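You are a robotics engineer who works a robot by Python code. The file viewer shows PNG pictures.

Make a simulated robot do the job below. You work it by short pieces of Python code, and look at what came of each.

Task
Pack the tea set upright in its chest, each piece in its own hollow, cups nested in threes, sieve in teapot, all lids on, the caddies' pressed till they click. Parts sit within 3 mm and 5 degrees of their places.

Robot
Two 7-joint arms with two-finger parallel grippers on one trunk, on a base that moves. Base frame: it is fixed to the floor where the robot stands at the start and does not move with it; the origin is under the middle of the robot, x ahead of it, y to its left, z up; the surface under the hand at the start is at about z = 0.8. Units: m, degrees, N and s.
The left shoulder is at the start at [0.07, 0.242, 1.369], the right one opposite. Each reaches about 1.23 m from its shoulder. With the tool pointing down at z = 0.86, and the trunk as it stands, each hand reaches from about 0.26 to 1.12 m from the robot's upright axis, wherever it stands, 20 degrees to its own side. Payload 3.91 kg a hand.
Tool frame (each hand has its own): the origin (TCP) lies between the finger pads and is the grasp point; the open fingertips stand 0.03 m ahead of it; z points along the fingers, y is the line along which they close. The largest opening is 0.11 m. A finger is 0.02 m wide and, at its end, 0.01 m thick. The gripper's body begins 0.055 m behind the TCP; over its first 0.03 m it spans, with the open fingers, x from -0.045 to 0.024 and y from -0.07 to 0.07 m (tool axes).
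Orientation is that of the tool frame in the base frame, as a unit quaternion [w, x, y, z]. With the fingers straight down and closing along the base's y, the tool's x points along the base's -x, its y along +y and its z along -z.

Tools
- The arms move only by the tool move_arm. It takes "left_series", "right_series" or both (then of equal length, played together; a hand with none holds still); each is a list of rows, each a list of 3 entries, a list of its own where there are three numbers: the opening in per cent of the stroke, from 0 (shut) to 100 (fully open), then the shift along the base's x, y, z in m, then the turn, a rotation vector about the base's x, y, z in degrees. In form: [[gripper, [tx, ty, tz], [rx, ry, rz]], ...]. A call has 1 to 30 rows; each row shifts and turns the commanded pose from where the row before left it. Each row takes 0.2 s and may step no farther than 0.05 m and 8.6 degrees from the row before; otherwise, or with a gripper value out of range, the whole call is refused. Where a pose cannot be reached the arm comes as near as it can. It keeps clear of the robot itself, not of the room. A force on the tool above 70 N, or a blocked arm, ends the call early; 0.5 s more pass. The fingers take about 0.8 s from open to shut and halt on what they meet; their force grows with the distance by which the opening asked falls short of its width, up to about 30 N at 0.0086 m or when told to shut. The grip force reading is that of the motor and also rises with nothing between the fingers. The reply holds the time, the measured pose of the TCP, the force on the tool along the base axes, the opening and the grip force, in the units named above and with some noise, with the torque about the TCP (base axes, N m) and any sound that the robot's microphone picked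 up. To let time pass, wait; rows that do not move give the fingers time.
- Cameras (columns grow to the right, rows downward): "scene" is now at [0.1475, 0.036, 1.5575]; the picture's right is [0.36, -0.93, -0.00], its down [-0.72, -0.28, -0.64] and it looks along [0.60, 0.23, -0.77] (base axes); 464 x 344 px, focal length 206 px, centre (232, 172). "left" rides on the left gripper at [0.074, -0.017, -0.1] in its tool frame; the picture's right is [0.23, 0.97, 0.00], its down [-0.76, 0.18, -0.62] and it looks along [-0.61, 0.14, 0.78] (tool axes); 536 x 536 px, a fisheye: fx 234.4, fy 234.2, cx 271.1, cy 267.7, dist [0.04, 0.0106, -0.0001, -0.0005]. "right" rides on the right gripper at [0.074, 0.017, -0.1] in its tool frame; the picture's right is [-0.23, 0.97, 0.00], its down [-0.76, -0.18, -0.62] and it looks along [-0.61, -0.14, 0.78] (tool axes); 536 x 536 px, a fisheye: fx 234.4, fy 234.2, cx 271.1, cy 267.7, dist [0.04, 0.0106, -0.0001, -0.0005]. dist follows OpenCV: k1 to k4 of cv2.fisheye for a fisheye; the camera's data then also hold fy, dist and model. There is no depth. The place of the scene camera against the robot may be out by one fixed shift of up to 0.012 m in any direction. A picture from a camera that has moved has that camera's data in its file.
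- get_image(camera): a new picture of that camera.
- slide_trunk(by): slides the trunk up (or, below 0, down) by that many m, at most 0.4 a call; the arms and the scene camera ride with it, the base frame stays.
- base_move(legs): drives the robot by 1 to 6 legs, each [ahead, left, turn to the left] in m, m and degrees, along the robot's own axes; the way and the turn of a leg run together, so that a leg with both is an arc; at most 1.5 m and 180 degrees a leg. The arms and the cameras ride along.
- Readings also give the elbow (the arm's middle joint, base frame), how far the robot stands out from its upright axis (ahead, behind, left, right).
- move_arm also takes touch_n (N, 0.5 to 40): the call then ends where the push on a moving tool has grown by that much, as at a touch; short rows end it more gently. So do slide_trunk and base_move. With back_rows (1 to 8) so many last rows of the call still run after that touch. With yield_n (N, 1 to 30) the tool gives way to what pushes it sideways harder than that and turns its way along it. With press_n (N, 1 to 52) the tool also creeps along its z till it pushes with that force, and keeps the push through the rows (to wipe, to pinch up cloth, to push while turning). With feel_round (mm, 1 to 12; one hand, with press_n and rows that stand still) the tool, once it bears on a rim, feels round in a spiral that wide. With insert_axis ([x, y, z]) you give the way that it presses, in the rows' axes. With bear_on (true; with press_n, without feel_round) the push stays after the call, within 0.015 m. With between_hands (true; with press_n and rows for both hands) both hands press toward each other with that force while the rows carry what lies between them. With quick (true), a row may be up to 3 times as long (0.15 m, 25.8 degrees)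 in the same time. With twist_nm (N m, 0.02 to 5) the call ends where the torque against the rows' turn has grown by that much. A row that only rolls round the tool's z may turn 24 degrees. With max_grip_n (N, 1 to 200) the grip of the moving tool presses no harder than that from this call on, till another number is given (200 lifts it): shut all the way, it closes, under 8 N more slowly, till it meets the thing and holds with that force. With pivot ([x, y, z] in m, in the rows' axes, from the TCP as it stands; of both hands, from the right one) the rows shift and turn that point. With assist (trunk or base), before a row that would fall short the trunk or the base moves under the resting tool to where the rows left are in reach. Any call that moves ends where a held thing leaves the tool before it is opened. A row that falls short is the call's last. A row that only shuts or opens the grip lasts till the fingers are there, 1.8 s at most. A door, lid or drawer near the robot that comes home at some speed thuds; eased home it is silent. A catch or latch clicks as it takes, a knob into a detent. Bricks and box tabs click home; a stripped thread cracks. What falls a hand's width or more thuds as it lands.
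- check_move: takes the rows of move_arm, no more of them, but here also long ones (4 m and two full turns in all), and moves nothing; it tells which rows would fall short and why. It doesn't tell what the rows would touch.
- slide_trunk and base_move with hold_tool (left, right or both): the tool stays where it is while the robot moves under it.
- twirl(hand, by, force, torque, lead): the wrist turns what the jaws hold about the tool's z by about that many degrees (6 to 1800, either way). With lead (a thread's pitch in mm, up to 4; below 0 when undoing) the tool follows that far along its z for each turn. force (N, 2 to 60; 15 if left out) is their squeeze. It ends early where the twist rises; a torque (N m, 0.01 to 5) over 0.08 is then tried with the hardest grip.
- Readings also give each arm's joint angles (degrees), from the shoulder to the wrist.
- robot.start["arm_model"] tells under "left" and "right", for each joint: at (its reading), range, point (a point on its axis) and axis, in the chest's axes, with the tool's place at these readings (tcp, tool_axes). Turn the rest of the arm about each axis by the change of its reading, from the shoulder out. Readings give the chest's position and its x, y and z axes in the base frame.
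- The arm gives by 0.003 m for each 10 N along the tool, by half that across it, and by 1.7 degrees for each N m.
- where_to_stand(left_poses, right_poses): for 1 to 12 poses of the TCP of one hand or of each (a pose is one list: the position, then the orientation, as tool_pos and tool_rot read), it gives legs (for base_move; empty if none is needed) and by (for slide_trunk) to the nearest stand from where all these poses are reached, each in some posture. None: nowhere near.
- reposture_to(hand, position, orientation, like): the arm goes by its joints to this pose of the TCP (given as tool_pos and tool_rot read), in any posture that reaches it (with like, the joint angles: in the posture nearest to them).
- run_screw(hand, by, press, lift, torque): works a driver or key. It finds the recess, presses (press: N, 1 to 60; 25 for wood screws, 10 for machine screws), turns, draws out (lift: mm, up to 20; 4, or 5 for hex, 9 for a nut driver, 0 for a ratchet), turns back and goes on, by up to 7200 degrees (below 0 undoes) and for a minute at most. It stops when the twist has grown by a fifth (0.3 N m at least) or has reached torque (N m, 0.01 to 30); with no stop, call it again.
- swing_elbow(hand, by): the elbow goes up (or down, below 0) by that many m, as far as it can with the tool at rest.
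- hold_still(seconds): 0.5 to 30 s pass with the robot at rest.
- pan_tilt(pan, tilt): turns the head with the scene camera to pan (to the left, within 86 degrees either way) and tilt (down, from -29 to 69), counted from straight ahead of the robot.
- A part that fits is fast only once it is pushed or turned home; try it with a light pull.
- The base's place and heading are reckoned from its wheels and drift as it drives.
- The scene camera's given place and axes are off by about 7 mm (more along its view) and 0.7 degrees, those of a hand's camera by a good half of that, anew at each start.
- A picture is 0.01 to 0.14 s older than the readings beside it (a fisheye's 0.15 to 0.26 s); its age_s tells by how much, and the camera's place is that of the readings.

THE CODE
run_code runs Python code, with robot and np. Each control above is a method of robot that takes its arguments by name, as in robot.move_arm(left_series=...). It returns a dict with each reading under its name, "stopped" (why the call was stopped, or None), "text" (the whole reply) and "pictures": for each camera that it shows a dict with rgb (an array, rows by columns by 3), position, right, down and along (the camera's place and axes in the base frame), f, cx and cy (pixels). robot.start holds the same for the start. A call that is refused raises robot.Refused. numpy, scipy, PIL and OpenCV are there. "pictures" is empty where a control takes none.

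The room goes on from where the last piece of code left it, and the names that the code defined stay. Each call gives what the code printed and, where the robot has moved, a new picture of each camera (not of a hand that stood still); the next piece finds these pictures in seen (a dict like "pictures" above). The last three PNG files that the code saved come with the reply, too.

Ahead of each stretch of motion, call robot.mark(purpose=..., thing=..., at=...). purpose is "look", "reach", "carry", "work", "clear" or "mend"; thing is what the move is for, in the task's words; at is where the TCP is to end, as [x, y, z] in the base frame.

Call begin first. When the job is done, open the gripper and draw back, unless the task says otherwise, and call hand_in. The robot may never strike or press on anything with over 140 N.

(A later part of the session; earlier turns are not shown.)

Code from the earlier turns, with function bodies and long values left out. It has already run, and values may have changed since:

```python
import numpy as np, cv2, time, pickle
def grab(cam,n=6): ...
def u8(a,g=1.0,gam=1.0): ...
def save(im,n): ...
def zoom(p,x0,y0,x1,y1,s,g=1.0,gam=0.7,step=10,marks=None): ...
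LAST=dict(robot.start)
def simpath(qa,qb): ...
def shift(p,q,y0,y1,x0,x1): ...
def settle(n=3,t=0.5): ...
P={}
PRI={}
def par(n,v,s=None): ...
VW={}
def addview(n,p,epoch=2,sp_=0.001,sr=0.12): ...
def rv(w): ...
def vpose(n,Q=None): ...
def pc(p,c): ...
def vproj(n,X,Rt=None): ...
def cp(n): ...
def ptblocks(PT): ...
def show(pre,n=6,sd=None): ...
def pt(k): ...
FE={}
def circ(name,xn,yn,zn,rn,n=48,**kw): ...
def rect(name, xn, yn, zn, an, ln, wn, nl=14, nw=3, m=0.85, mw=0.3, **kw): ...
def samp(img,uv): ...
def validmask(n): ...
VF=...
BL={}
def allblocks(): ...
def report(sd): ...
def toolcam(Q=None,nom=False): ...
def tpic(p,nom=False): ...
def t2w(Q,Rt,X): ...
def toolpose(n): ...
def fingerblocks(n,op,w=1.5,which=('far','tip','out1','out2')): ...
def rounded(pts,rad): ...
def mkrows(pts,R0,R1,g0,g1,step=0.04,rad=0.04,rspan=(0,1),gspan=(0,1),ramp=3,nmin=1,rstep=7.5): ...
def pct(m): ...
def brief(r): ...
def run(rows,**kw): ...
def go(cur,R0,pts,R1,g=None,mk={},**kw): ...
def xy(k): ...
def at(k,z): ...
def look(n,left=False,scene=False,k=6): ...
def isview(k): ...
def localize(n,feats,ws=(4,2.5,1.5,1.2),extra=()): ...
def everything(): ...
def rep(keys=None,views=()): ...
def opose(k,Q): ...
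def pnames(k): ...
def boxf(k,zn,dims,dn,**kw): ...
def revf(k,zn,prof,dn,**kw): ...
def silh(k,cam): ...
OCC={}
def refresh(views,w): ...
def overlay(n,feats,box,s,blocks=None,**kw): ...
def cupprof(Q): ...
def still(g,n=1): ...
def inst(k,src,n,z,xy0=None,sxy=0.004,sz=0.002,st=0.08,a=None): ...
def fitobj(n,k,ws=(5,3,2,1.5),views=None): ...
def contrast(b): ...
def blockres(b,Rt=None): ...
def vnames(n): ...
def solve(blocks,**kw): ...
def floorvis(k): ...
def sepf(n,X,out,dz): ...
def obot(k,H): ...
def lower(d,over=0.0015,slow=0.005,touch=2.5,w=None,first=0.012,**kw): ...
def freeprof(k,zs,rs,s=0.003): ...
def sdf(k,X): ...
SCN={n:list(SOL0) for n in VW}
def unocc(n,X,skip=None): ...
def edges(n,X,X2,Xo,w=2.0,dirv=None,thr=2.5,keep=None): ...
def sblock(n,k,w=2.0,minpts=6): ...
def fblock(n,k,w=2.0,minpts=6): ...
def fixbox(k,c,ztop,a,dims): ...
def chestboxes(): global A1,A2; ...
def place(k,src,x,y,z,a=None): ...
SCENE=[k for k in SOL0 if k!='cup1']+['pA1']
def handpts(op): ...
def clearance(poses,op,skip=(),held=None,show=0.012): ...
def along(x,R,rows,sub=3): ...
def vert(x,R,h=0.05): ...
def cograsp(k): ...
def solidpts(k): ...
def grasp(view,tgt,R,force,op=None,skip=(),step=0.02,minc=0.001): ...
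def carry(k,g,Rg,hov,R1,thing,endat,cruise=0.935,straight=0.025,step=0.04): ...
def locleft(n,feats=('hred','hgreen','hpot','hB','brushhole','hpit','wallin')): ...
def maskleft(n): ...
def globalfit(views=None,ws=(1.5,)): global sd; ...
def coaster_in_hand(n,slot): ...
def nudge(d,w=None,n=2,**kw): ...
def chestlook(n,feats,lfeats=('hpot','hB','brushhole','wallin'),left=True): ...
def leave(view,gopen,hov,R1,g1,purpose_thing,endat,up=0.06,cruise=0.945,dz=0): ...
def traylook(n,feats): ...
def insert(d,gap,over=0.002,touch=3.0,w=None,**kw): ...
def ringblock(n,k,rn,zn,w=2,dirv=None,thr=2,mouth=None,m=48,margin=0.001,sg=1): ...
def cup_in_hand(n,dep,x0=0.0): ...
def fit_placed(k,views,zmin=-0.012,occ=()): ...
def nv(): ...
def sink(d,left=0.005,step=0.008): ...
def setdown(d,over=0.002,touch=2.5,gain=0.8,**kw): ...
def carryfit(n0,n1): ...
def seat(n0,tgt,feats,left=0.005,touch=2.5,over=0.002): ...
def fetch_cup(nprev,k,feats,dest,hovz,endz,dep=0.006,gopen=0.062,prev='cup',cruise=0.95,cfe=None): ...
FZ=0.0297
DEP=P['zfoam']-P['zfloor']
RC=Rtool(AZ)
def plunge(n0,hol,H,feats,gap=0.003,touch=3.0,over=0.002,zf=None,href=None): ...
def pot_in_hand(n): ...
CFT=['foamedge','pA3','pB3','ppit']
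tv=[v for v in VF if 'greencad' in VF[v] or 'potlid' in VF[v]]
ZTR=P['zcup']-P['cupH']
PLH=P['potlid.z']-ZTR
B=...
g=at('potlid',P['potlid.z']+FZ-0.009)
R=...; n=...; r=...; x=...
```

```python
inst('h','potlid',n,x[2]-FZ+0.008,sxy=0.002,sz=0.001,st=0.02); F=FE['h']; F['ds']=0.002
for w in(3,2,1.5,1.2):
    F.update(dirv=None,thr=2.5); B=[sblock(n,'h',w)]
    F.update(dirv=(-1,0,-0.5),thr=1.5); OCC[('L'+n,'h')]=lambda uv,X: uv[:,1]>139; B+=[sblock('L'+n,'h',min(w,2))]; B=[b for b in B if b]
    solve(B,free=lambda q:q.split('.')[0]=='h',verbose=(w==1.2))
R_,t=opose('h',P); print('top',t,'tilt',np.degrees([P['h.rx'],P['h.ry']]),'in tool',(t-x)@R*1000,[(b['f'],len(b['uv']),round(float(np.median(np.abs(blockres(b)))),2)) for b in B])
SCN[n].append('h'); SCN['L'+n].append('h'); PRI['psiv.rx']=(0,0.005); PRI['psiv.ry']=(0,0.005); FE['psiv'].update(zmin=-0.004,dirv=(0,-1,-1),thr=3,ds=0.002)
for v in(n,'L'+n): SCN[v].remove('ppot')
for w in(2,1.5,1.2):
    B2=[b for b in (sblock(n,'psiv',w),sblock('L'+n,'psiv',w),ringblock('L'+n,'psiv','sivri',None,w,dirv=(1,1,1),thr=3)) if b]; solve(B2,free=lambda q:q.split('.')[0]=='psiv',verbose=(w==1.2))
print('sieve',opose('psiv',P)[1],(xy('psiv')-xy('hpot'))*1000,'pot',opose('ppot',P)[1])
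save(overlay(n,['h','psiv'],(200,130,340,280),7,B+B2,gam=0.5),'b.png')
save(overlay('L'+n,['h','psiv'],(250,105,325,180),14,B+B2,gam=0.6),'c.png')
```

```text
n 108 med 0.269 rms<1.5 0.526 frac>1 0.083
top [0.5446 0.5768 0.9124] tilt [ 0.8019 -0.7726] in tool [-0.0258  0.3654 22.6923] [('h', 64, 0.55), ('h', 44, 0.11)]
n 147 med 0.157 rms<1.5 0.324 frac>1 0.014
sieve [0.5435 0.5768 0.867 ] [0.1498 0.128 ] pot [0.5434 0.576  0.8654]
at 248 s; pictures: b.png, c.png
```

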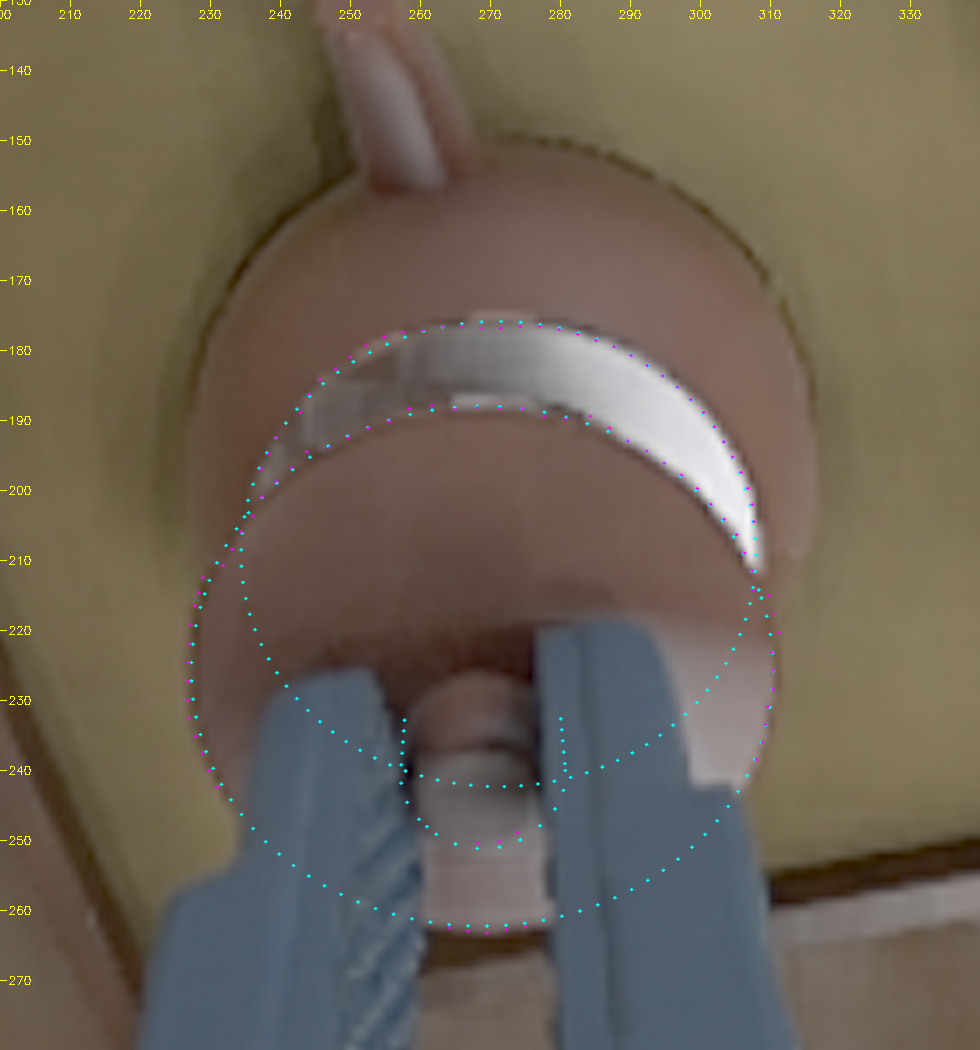

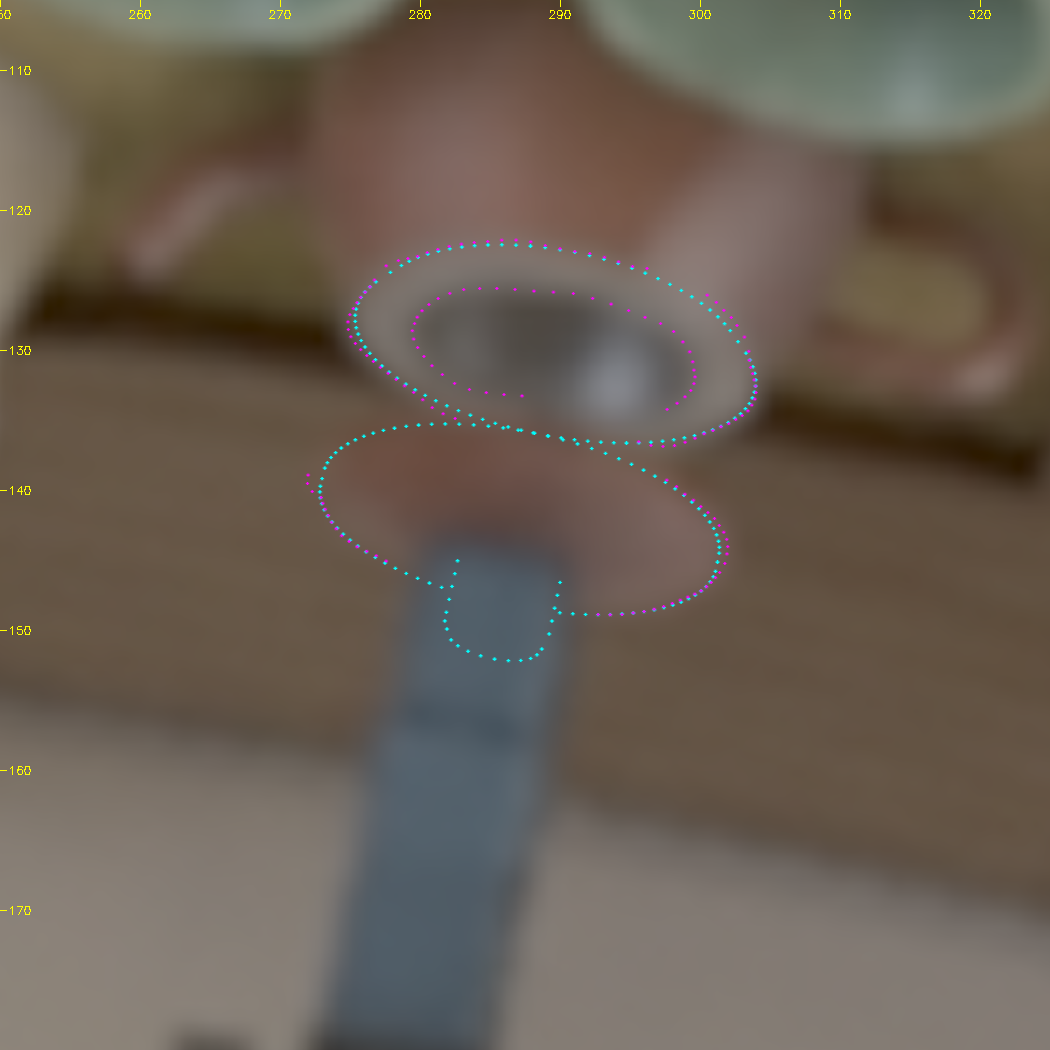

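```python
tgt=np.r_[xy('psiv')*0.8+xy('ppot')*0.2,0.8872]; tgt[:2]-=(obot('h',0.024)-opose('h',P)[1])[:2]
r,n=seat(n,tgt,CFT,left=0.011,over=0.0025,touch=2.5)
```

```text
to go [ -1.4866  -0.5621 -25.1994]
t 248.8 stop None pos [0.5425, 0.5773, 0.92] F [0.0, 0.0, 0.2] T [0.0, 0.01, -0.01] open 0.0136 gf 14.3 q [57.4, 1.2, -76.9, 62.6, 55.2, -84.7, -16.8] elb [0.5598, 0.0746, 1.1825] trunk [-0.911, 0.029]
n 258 med 0.082 rms<1.5 0.134 frac>1 0.0
R53 [-0.28  0.64  0.48] [-0.01  0.03  0.03] 
[('foamedge', 48, 0.1), ('pA3', 64, 0.09), ('pB3', 77, 0.08), ('ppit', 69, 0.08)]
rest [  0.2391  -0.2596 -11.5055]
t 251.6 stop stopped in row 9 (right hand): the force on the tool changed by as much as was asked; the commanded pose now lies on the row's line, as far along as the tool got pos [0.5438, 0.5761, 0.9111] F [0.1, 0.0, -0.1] T [0.01, 0.03, 0.0] open 0.0136 gf 14.5 q [56.9, 1.0, -77.0, 61.9, 54.9, -84.1, -17.1] elb [0.5554, 0.075, 1.1779] trunk [-0.912, 0.028]
   >> stopped in row 9 (right hand): the force on the tool changed by as much as was asked; the commanded pose now lies on the row's line, as far along as the tool got
went down 10.1 of 11.5
n 250 med 0.068 rms<1.5 0.149 frac>1 0.004
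R54 [ 0.14 -0.71 -0.15] [ 0.    0.03 -0.03] 
[('foamedge', 48, 0.06), ('pA3', 62, 0.07), ('pB3', 75, 0.06), ('ppit', 65, 0.08)]
off at the end [-0.4814 -0.7063  1.0606] [-0.2, -0.6, -0.8]
at 252 s; pictures: scene, right
```

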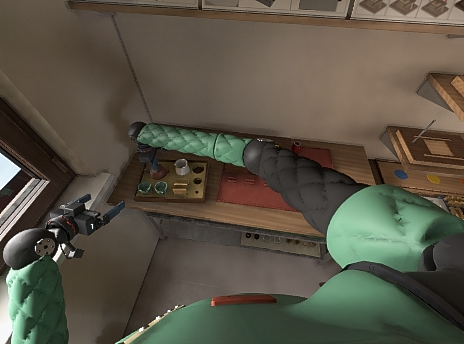

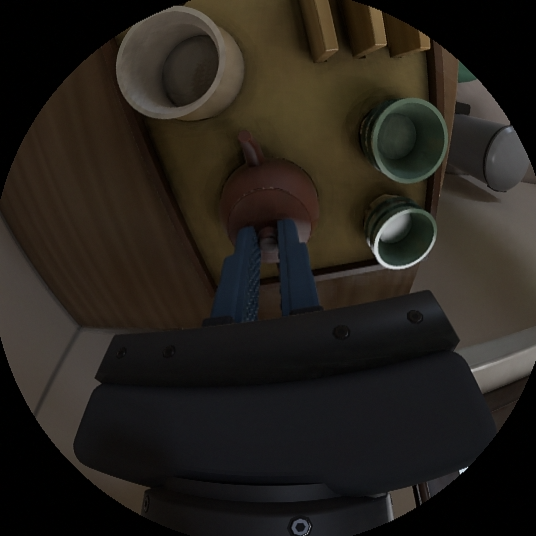

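```python
place('ppl','potlid',P['psiv.x']-0.0003,P['psiv.y']-0.0005,0.8883); SCENE.append('ppl')
def caddy_in_hand(n,k,ztool):
    x,R=toolpose(n); inst('h',k,n,x[2]-ztool,sxy=0.002,sz=0.001,st=0.01); F=FE['h']; F['ds']=0.002
    for w in(3.5,2.5,1.5,1.2):
        F.update(dirv=None,thr=2.5); B=[sblock(n,'h',w),ringblock(n,'h',k+'.ri',None,w,dirv=(1,1,1),thr=4),sblock('L'+n,'h',min(w,2.5))]; B=[b for b in B if b]
        solve(B,free=lambda q:q.split('.')[0]=='h',verbose=(w==1.2))
    R_,t=opose('h',P); print('top',t,'tilt',np.degrees([P['h.rx'],P['h.ry']]),'in tool',(t-x)@R*1000,[(b['f'],len(b['uv']),round(float(np.median(np.abs(blockres(b)))),2)) for b in B]); return B
g=at('greencad',0.8425+FZ); clearance(vert(g,RC),0.069)
r=leave(n,0.024,g+[0,0,0.05],RC,0.069,('teapot lid','green caddy'),g,cruise=0.97)
n=nv(); traylook(n,['greencad','greenlid','redlid']); globalfit([n],(1.5,))
par('greencad.ri',0.023)
for w in(3,1.5):
    B=[b for b in (ringblock(v,'greencad','greencad.ri',None,w,dirv=(1,1,1),thr=4) for v in(n,'R51','R0')) if b]; solve(B,free=lambda k:k=='greencad.ri',verbose=False)
print(P['greencad.ri'],xy('greencad'))
save(overlay(n,VF[n],(100,60,400,300),4,BL[n]+B,gam=0.55),'a.png')
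g=at('greencad',0.8425+FZ); CADH=P['greencad.z']-ZTR; zt=g[2]-P['greencad.z']
r=grasp(n,g,RC,20)
if r and 0.053<r['right_opening']<0.061:
    r=carry('greencad',g,RC,at('hgreen',0.909),RC,'green caddy',at('hgreen',0.873),cruise=0.975,straight=0.03)
    if r:
        CFG=['hred','hredF','brushhole','foamedge','ppit','hgreen']
        n=nv(); chestlook(n,CFG,('brushhole','wallin','foamedge')); B=caddy_in_hand(n,'greencad',zt)
        save(overlay(n,['h']+CFG,(150,100,450,310),4.2,B+BL[n],gam=0.5),'b.png')
        save(overlay('L'+n,['h'],(170,90,250,165),13,B,gam=0.6),'c.png')
```

```text
clearance mm {'greencad': 5.8}
clearance mm {'ppl': 4.4}
clearance mm {}
t 252.7 stop None pos [0.5439, 0.5752, 0.9101] F [0.4, -0.4, 0.8] T [-0.02, 0.01, 0.02] open 0.0234 gf 0.0 q [57.0, 0.9, -77.0, 61.6, 54.9, -84.1, -17.3] elb [0.5539, 0.0745, 1.1748] trunk [-0.912, 0.028]
   >> right_mean force: [-0.18, 0.18, -0.04]
t 258.6 stop None pos [0.7498, -0.2332, 0.9201] F [0.3, -0.5, -0.5] T [-0.02, -0.01, 0.03] open 0.0687 gf 0.1 q [34.3, 83.5, -72.2, 111.6, 68.1, -57.6, -42.4] elb [0.5711, -0.6125, 1.3914] trunk [-0.912, 0.028]
n 214 med 0.177 rms<1.5 0.322 frac>1 0.019
R55 [-0.64 -1.07  0.9 ] [ 0.05 -0.07  0.12] 
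[('greencad', 106, 0.19), ('greenlid', 68, 0.11), ('redlid', 40, 0.3)]
tool [ 0.7499 -0.2316  0.9207]
n 21129 med 0.103 rms<1.5 0.265 frac>1 0.013
0.023350178246495375 [ 0.7498 -0.2324]
clearance mm {'greencad': 5.7}
t 260.5 stop None pos [0.7495, -0.2325, 0.8716] F [0.8, -0.7, 0.7] T [0.03, -0.02, -0.02] open 0.0687 gf 0.0 q [32.2, 80.2, -73.2, 107.6, 66.3, -55.3, -43.1] elb [0.5779, -0.5983, 1.3651] trunk [-0.912, 0.028]
t 261.5 stop None pos [0.7499, -0.2328, 0.873] F [0.1, -1.2, 2.1] T [-0.02, -0.12, -0.03] open 0.0569 gf 17.3 q [32.1, 80.3, -73.2, 107.6, 66.4, -55.1, -43.1] elb [0.5779, -0.5983, 1.3651] trunk [-0.912, 0.028]
   >> right_mean force: [-0.53, -0.1, 0.28]
clearance mm {}
t 267.1 stop None pos [0.6488, 0.4076, 0.9114] F [-0.6, 0.3, 0.1] T [-0.02, 0.0, -0.01] open 0.057 gf 16.8 q [53.8, 20.8, -74.7, 79.9, 56.8, -84.8, -20.4] elb [0.6359, -0.0929, 1.1689] trunk [-0.912, 0.028]
n 128 med 0.09 rms<1.5 0.279 frac>1 0.008
R56 [ 0.88 -0.48 -0.  ] [-0.01 -0.07 -0.06] 
[('hred', 52, 0.08), ('hredF', 16, 0.16), ('brushhole', 19, 0.08), ('foamedge', 18, 0.07), ('ppit', 11, 0.83), ('hgreen', 12, 0.19)]
n 105 med 0.081 rms<1.5 0.186 frac>1 0.0
LR56 [-0.57  0.05 -0.11] [ 0.08 -0.04 -0.  ] 
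[('brushhole', 19, 0.23), ('wallin', 39, 0.08), ('foamedge', 47, 0.05)]
n 246 med 0.177 rms<1.5 0.387 frac>1 0.012
top [0.649  0.4067 0.9081] tilt [-0.2217 -0.1557] in tool [1.2808 0.0655 3.1099] [('h', 118, 0.13), ('hring', 48, 0.09), ('h', 80, 0.41)]
at 268 s; pictures: scene, right, a.png, b.png, c.png
```

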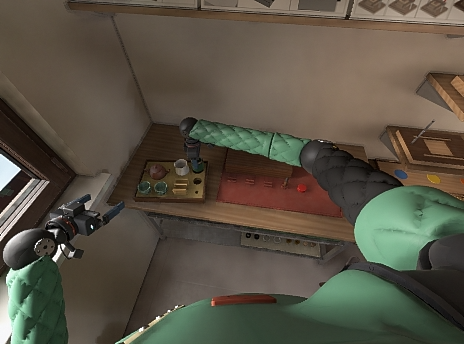

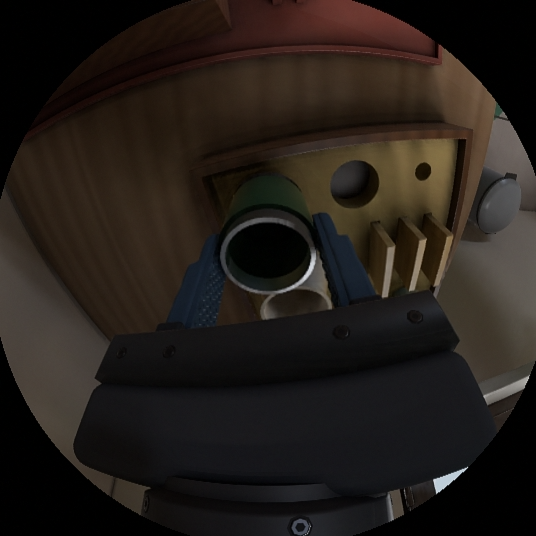

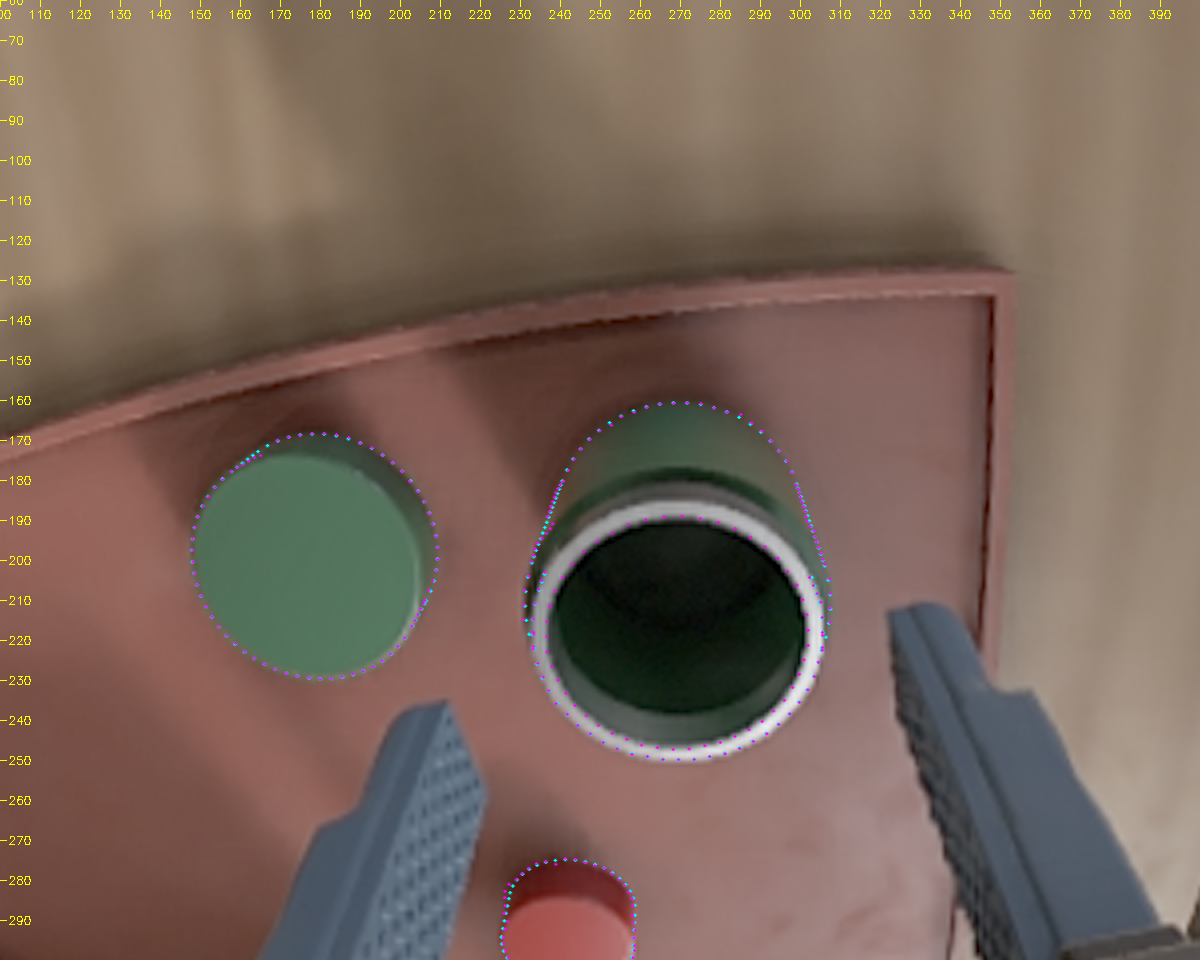

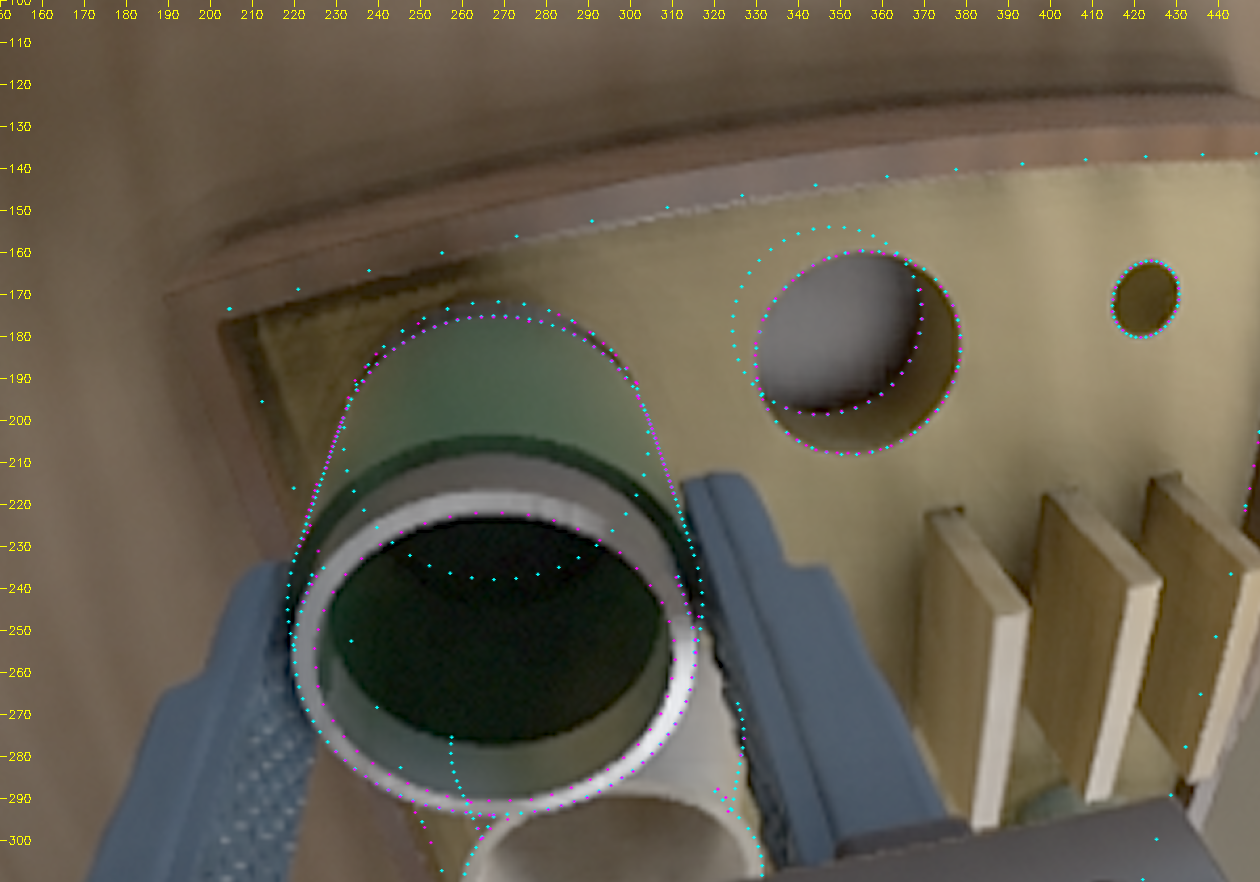

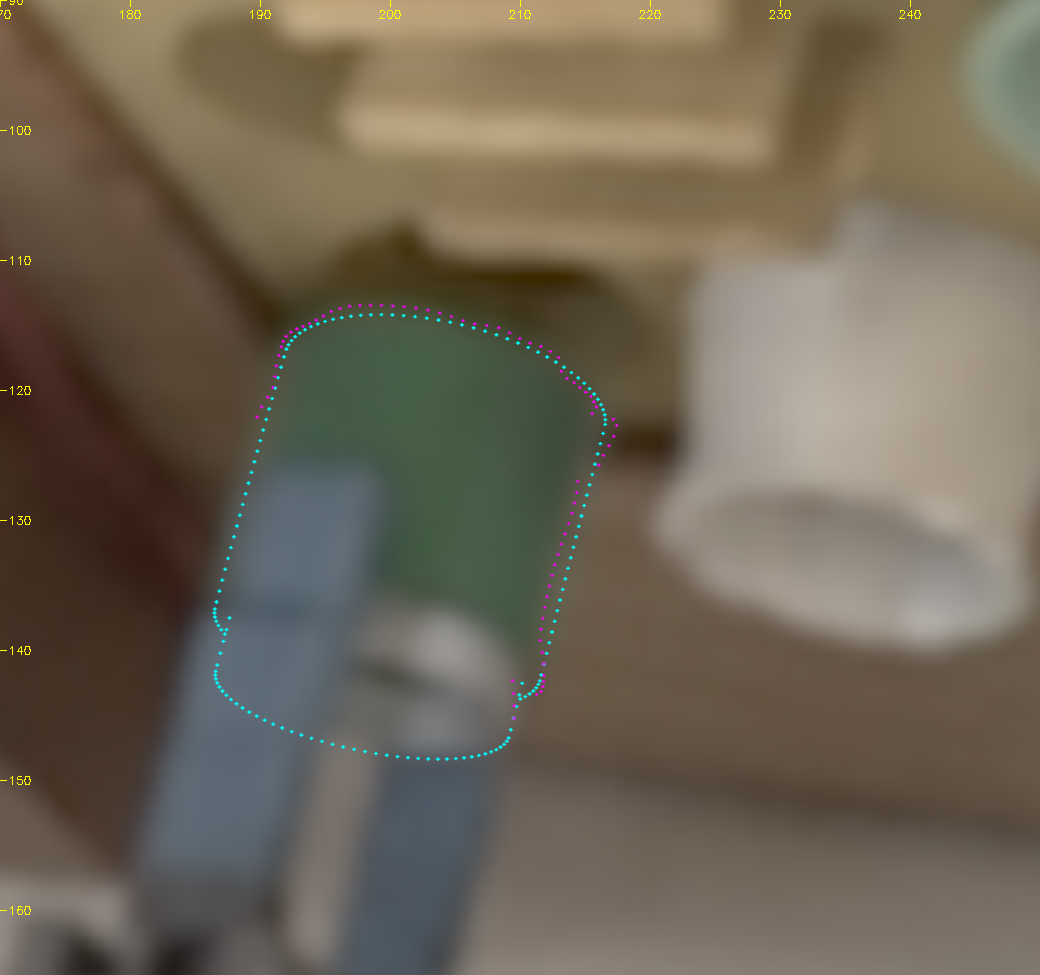

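```python
CFG=['hred','hredF','brushhole','foamedge','wallin']
print(at('hgreen',0),CADH)
r,n=plunge(n,'hgreen',CADH,CFG)
save(overlay(n,CFG+['hgreen'],(150,100,470,310),4,BL[n],gam=0.5),'b.png')
```

```text
[0.6486 0.4104 0.    ] 0.06294268848145923
to go [ -0.6462   4.0042 -37.303 ]
t 268.6 stop None pos [0.6488, 0.4126, 0.8968] F [0.0, -0.5, -0.6] T [0.0, -0.01, -0.01] open 0.057 gf 17.2 q [53.4, 19.8, -74.9, 78.1, 56.3, -83.8, -21.0] elb [0.6316, -0.0863, 1.166] trunk [-0.912, 0.028]
n 121 med 0.117 rms<1.5 0.332 frac>1 0.041
R57 [0.59 0.09 0.24] [-0.05 -0.01 -0.07] 
[('hred', 52, 0.09), ('hredF', 17, 0.14), ('brushhole', 19, 0.12), ('foamedge', 17, 0.11), ('wallin', 16, 0.73)]
rest [ -0.4404  -0.8427 -22.969 ]
t 272.1 stop stopped in row 11 (right hand): the force on the tool changed by as much as was asked; the commanded pose now lies on the row's line, as far along as the tool got pos [0.6474, 0.4113, 0.8732] F [0.5, 0.1, -0.9] T [0.0, -0.01, 0.02] open 0.057 gf 16.9 q [52.3, 19.2, -75.3, 76.2, 55.4, -82.1, -21.8] elb [0.6225, -0.0863, 1.1559] trunk [-0.912, 0.028]
   >> stopped in row 11 (right hand): the force on the tool changed by as much as was asked; the commanded pose now lies on the row's line, as far along as the tool got
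went down 23.5 of 23.0
n 116 med 0.093 rms<1.5 0.305 frac>1 0.034
R58 [-0.73  0.52 -0.17] [-0.02  0.03 -0.07] 
[('hred', 53, 0.09), ('hredF', 16, 0.11), ('brushhole', 20, 0.09), ('foamedge', 14, 0.04), ('wallin', 13, 0.69)]
off at the end [-0.6965 -0.0179 -0.7303] [0.0, -0.8, -1.0]
at 273 s; pictures: scene, right, b.png
```

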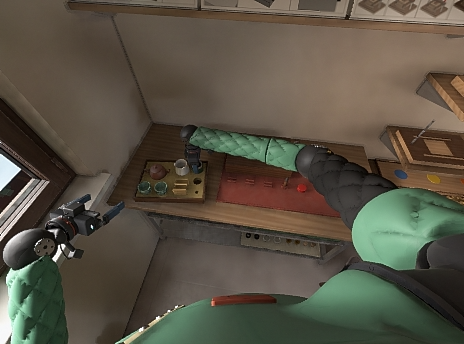

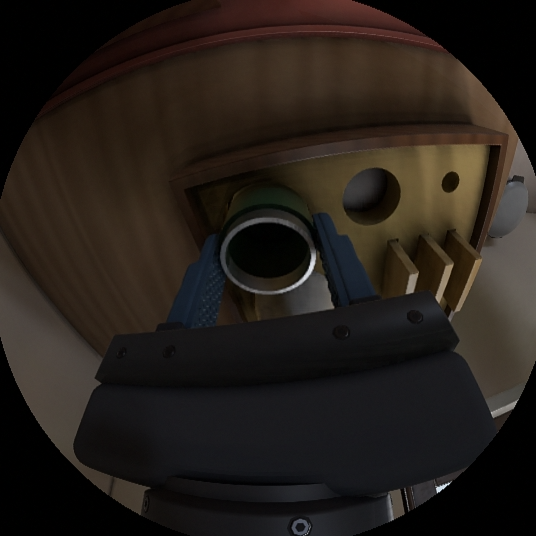

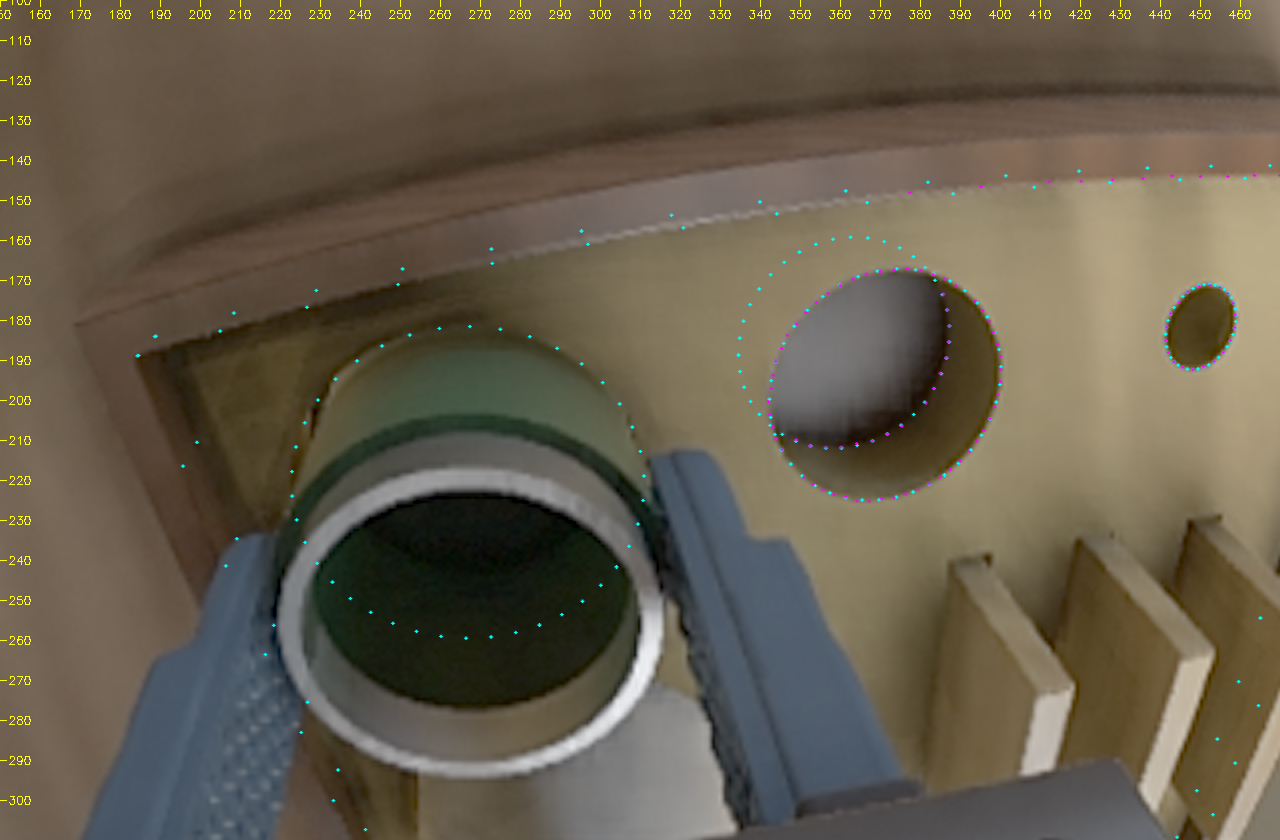

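```python
import inspect
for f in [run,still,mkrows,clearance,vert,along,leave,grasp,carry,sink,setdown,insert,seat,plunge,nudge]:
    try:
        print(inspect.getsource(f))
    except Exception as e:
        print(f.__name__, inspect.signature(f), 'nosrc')
print(n, LAST['text'] if 'text' in LAST else LAST.keys())
print(SCENE)
```

```text
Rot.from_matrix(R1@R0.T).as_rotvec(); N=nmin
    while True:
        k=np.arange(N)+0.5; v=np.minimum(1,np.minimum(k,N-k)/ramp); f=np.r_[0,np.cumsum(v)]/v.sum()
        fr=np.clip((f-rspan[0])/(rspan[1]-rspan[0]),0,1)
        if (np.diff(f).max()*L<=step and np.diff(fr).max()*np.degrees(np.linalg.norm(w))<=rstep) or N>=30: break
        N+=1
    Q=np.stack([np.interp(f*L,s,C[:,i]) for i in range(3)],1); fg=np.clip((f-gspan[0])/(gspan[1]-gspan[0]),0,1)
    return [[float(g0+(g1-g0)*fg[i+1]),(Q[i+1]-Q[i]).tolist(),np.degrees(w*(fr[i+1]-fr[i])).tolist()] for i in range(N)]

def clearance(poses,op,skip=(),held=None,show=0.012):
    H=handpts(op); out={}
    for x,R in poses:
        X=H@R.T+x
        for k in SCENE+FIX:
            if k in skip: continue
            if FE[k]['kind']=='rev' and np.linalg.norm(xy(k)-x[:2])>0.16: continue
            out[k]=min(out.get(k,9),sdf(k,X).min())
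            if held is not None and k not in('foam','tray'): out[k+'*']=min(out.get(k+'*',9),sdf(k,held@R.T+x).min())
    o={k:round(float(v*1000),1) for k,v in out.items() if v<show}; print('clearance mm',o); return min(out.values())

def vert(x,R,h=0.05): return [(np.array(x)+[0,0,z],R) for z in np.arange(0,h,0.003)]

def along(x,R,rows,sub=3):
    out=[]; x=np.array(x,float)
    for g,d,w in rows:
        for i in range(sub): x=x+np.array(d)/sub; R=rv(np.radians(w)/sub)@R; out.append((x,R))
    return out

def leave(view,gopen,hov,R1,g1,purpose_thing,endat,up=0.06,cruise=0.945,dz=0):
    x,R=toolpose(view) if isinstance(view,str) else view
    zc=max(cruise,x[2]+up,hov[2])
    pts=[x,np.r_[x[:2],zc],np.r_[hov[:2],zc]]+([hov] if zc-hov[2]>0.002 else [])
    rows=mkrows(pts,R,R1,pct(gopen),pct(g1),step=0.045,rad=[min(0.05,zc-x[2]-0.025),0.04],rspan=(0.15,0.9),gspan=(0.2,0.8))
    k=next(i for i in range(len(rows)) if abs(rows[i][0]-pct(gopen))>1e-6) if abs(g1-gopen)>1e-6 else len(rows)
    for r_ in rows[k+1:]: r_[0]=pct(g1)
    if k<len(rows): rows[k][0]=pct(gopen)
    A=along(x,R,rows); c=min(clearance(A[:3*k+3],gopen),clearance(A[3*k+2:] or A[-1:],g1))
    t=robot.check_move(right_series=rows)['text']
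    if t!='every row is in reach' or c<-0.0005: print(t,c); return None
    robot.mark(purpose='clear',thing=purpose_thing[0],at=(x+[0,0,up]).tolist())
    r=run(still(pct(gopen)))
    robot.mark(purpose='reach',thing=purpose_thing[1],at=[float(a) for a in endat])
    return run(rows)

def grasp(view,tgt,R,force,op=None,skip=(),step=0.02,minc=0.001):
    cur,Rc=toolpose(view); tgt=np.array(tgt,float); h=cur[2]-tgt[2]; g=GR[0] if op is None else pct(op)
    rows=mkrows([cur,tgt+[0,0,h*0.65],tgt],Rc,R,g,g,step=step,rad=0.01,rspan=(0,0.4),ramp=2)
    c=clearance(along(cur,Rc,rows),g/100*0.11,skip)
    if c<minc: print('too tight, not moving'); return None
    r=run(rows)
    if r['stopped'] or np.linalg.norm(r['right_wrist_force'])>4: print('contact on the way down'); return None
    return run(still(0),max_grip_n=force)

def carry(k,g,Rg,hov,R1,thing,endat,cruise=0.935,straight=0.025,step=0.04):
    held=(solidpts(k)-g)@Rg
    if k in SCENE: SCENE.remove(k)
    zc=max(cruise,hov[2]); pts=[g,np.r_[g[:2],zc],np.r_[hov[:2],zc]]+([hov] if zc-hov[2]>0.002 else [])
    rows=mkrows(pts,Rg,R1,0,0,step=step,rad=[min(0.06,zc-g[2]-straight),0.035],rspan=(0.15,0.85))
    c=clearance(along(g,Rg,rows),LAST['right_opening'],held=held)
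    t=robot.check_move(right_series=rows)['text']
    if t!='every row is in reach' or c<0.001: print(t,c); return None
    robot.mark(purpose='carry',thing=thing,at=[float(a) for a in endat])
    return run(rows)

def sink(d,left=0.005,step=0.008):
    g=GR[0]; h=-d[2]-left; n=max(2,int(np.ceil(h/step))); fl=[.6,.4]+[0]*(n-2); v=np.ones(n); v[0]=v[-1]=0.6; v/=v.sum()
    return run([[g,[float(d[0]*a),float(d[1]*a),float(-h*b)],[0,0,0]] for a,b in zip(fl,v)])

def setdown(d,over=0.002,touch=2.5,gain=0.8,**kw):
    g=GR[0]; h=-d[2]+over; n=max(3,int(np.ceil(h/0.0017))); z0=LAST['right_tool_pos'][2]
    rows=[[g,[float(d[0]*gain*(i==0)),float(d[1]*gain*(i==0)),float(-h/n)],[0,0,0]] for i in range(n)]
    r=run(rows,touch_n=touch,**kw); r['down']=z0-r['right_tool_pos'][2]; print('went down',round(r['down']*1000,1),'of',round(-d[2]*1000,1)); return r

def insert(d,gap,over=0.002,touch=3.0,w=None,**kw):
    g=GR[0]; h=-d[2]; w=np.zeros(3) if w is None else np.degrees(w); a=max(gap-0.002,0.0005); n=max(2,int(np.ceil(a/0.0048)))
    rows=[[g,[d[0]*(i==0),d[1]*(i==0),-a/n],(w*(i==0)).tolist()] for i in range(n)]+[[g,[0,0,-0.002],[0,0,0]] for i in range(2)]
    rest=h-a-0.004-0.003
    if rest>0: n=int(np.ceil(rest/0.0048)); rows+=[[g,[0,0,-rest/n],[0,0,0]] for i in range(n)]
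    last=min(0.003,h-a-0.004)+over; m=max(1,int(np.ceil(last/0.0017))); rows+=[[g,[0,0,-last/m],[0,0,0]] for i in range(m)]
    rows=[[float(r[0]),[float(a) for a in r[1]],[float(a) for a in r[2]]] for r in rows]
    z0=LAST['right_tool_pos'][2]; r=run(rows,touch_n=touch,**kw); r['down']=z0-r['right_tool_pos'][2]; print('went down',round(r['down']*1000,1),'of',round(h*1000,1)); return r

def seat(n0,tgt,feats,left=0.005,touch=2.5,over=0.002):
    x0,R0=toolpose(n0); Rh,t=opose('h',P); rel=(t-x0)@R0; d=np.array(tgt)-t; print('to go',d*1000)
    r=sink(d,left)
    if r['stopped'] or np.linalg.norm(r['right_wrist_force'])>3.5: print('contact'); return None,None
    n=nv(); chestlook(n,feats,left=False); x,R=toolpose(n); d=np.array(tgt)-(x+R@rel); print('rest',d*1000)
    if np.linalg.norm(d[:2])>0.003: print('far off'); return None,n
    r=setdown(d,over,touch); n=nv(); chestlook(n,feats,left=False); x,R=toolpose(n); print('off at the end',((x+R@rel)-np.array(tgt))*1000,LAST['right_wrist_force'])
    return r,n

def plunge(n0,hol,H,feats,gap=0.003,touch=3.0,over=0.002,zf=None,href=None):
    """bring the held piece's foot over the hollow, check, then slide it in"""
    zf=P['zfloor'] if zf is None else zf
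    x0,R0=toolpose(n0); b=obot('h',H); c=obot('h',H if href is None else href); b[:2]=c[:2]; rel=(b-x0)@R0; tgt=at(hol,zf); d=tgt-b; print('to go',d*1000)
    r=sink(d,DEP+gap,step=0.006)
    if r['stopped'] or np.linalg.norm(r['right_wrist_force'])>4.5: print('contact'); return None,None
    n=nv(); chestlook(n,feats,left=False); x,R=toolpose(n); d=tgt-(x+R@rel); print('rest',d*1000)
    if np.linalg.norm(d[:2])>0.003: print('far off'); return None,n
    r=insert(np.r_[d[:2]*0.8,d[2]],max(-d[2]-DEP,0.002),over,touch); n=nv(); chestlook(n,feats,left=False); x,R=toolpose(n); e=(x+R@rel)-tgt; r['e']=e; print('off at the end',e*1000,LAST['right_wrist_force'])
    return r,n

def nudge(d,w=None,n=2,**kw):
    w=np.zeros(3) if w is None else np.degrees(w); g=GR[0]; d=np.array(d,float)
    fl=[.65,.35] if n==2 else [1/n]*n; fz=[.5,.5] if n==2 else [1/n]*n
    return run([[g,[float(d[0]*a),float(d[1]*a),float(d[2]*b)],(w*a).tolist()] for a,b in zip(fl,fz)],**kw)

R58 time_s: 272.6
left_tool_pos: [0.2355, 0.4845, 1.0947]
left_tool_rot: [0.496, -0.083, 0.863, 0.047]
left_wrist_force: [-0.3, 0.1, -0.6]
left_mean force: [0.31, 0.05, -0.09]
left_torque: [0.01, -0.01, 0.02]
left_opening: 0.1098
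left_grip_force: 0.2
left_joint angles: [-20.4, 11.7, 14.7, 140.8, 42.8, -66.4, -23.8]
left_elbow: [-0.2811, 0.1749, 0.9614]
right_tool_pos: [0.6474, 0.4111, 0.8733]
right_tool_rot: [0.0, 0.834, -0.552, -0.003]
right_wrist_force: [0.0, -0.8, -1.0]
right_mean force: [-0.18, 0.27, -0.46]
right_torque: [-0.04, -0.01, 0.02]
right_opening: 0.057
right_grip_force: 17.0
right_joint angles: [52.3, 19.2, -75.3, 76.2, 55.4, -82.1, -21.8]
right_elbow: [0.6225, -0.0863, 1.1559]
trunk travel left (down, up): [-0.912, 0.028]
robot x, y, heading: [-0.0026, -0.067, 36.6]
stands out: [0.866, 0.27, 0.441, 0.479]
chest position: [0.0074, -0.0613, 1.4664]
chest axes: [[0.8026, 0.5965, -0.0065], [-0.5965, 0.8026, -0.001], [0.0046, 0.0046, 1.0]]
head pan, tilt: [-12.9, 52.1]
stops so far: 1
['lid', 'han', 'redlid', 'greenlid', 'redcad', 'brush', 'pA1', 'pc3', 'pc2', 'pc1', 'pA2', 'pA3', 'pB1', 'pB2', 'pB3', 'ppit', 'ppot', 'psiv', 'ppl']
at 273 s; pictures: none, as the robot has not moved
```

```python
for k in ['greencad','greenlid','redcad','redlid','brush','brushhole','hred','hgreen','lid','han','h']:
    if k in FE: print(k,{a:(b if not callable(b) else 'fn') for a,b in FE[k].items()})
    print({a:round(float(b),4) for a,b in P.items() if a.startswith(k+'.')})
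print(list(FE.keys()))
from PIL import Image
for c,fn in [('scene','a.png'),('right','b.png'),('left','c.png')]:
    p=grab(c)
    im=Image.fromarray(p['rgb']); im=im.resize((im.width*2,im.height*2),Image.LANCZOS); im.save(fn)
```

```text
greencad {'kind': 'rev', 'zn': 'greencad.z', 'prof': 'fn', 'dn': ['greencad.r', 'greencad.rb', 'greencad.hn', 'zcadtopgreencad'], 'thr': 2.5}
{'greencad.x': 0.7498, 'greencad.y': -0.2324, 'greencad.z': 0.8698, 'greencad.r': 0.0259, 'greencad.rb': 0.0287, 'greencad.hn': 0.0111, 'greencad.ri': 0.0234}
greenlid {'kind': 'rev', 'zn': 'greenlid.z', 'prof': 'fn', 'dn': ['greenlid.r', 'greenlidH'], 'thr': 3, 'dirv': (1, -1, 0)}
{'greenlid.x': 0.8354, 'greenlid.y': -0.2142, 'greenlid.z': 0.8231, 'greenlid.r': 0.0289}
redcad {'kind': 'rev', 'zn': 'redcad.z', 'prof': 'fn', 'dn': ['redcad.r', 'redcad.rb', 'redcad.hn', 'zcadtopredcad'], 'thr': 3}
{'redcad.x': 0.9988, 'redcad.y': -0.0108, 'redcad.z': 0.8699, 'redcad.r': 0.0169, 'redcad.rb': 0.0201, 'redcad.hn': 0.0111}
redlid {'kind': 'rev', 'zn': 'redlid.z', 'prof': 'fn', 'dn': ['redlid.r', 'redlidH'], 'thr': 2.5, 'dirv': None}
{'redlid.x': 0.7622, 'redlid.y': -0.1036, 'redlid.z': 0.8234, 'redlid.r': 0.0199}
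brush {'kind': 'rev', 'zn': 'brush.z', 'prof': 'fn', 'dn': ['brR'], 'thr': 2, 'zmin': -0.06}
{'brush.x': 0.7392, 'brush.y': -0.0217, 'brush.z': 0.8891, 'brush.rx': -0.0137, 'brush.ry': -0.0174}
brushhole {'names': ['brushhole.x', 'brushhole.y', 'zfoam', 'brushhole.r'], 'fn': 'fn', 't': array([0.    , 0.3142, 0.6283, 0.9425, 1.2566, 1.5708, 1.885 , 2.1991, 2.5133, 2.8274, 3.1416, 3.4558, 3.7699, 4.0841, 4.3982, 4.7124, 5.0265, 5.3407, 5.6549,
       5.969 ]), 'kind': 'circ', 'dirv': (1, 1, 0.3), 'wall': (0, -0.02), 'hole': True, 'thr': 3}
{'brushhole.x': 0.5254, 'brushhole.y': 0.347, 'brushhole.r': 0.0083}
hred {'names': ['hred.x', 'hred.y', 'zfoam', 'hred.r'], 'fn': 'fn', 't': array([0.    , 0.1122, 0.2244, 0.3366, 0.4488, 0.561 , 0.6732, 0.7854, 0.8976, 1.0098, 1.122 , 1.2342, 1.3464, 1.4586, 1.5708, 1.683 , 1.7952, 1.9074, 2.0196,
       2.1318, 2.244 , 2.3562, 2.4684, 2.5806, 2.6928, 2.805 , 2.9172, 3.0294, 3.1416, 3.2538, 3.366 , 3.4782, 3.5904, 3.7026, 3.8148, 3.927 , 4.0392, 4.1514,
       4.2636, 4.3758, 4.488 , 4.6002, 4.7124, 4.8246, 4.9368, 5.049 , 5.1612, 5.2734, 5.3856, 5.4978, 5.61  , 5.7222, 5.8344, 5.9466, 6.0588, 6.171 ]), 'kind': 'circ', 'dirv': (1, 1, 0.3), 'wall': (0, -0.02), 'hole': True, 'thr': 3}
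{'hred.x': 0.5826, 'hred.y': 0.3763, 'hred.r': 0.0213}
hgreen {'names': ['hgreen.x', 'hgreen.y', 'zfoam', 'hgreen.r'], 'fn': 'fn', 't': array([0.    , 0.1122, 0.2244, 0.3366, 0.4488, 0.561 , 0.6732, 0.7854, 0.8976, 1.0098, 1.122 , 1.2342, 1.3464, 1.4586, 1.5708, 1.683 , 1.7952, 1.9074, 2.0196,
       2.1318, 2.244 , 2.3562, 2.4684, 2.5806, 2.6928, 2.805 , 2.9172, 3.0294, 3.1416, 3.2538, 3.366 , 3.4782, 3.5904, 3.7026, 3.8148, 3.927 , 4.0392, 4.1514,
       4.2636, 4.3758, 4.488 , 4.6002, 4.7124, 4.8246, 4.9368, 5.049 , 5.1612, 5.2734, 5.3856, 5.4978, 5.61  , 5.7222, 5.8344, 5.9466, 6.0588, 6.171 ]), 'kind': 'circ', 'dirv': (1, 1, 0.3), 'wall': (0, -0.02), 'hole': True, 'thr': 3}
{'hgreen.x': 0.6486, 'hgreen.y': 0.4104, 'hgreen.r': 0.0302}
lid {'kind': 'box', 'zn': 'lid.z', 'dims': 'fn', 'dn': ['lidL', 'lidW', 'lidH'], 'thr': 2, 'inner': True, 'ds': 0.008}
{'lid.x': 0.8557, 'lid.y': 0.1548, 'lid.z': 0.8804, 'lid.a': 1.863}
han {'kind': 'box', 'zn': 'han.z', 'dims': 'fn', 'dn': ['hanL', 'hanW', 'hanH'], 'thr': 4, 'dirv': (-1, -1, -0.3)}
{'han.x': 0.8555, 'han.y': 0.1546, 'han.z': 0.9021, 'han.a': 1.8636}
h {'kind': 'rev', 'zn': 'h.z', 'prof': 'fn', 'dn': ['greencad.r', 'greencad.rb', 'greencad.hn', 'zcadtopgreencad'], 'thr': 2.5, 'ds': 0.002, 'dirv': None}
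{'h.x': 0.649, 'h.y': 0.4067, 'h.z': 0.9081, 'h.rx': -0.0039, 'h.ry': -0.0027, 'h.a': 1.9655}
['hred', 'hgreen', 'hpit', 'hpot', 'hB', 'hA', 'brushhole', 'slot1', 'slot2', 'slot3', 'cup1', 'cup2', 'cup3', 'cup4', 'cup5', 'cup6', 'redlid', 'greenlid', 'sieve', 'pitcher', 'redcad', 'greencad', 'co1', 'co2', 'co3', 'hc1', 'hredF', 'hgreenF', 'hpitF', 'hpotF', 'hBF', 'hAF', 'wallin', 'foamedge', 'hc1b', 'lid', 'han', 'teapot', 'mouth', 'potlid', 'brush', 'wl0', 'ws0', 'wl1', 'ws1', 'foam', 'tray', 'backwall', 'pA1', 'co1b', 'h', 'pc3', 'pc2', 'pc1', 'pA2', 'pA3', 'pB1', 'pB2', 'pB3', 'ppit', 'ppot', 'psiv', 'ppl']
Traceback (most recent call last):
  File "code82", line 8, in <module>
    im=Image.fromarray(p['rgb']); im=im.resize((im.width*2,im.height*2),Image.LANCZOS); im.save(fn)
TypeError: Cannot handle this data type: (1, 1, 3), <f4
at 273 s; pictures: none, as the robot has not moved
```

```python
def show3(s=2):
    for c,fn in [('scene','a.png'),('right','b.png'),('left','c.png')]:
        p=grab(c,4)
        im=Image.fromarray(u8(p['rgb'],1.0,0.8)); im=im.resize((int(im.width*s),int(im.height*s)),Image.LANCZOS); im.save(fn)
show3()
print({k:round(P[k],4) for k in ['greenlidH','redlidH','zcadtopgreencad','zcadtopredcad','brR','zfloor','zfoam']}, ZTR, CADH, DEP)
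```

```text
{'greenlidH': np.float64(0.0156), 'redlidH': np.float64(0.0165), 'zcadtopgreencad': np.float64(0.8666), 'zcadtopredcad': np.float64(0.866), 'brR': np.float64(0.0066), 'zfloor': np.float64(0.8078), 'zfoam': np.float64(0.8294)} 0.8068585719859132 0.06294268848145923 0.021554142535778587
at 273 s; pictures: a.png, b.png, c.png
```

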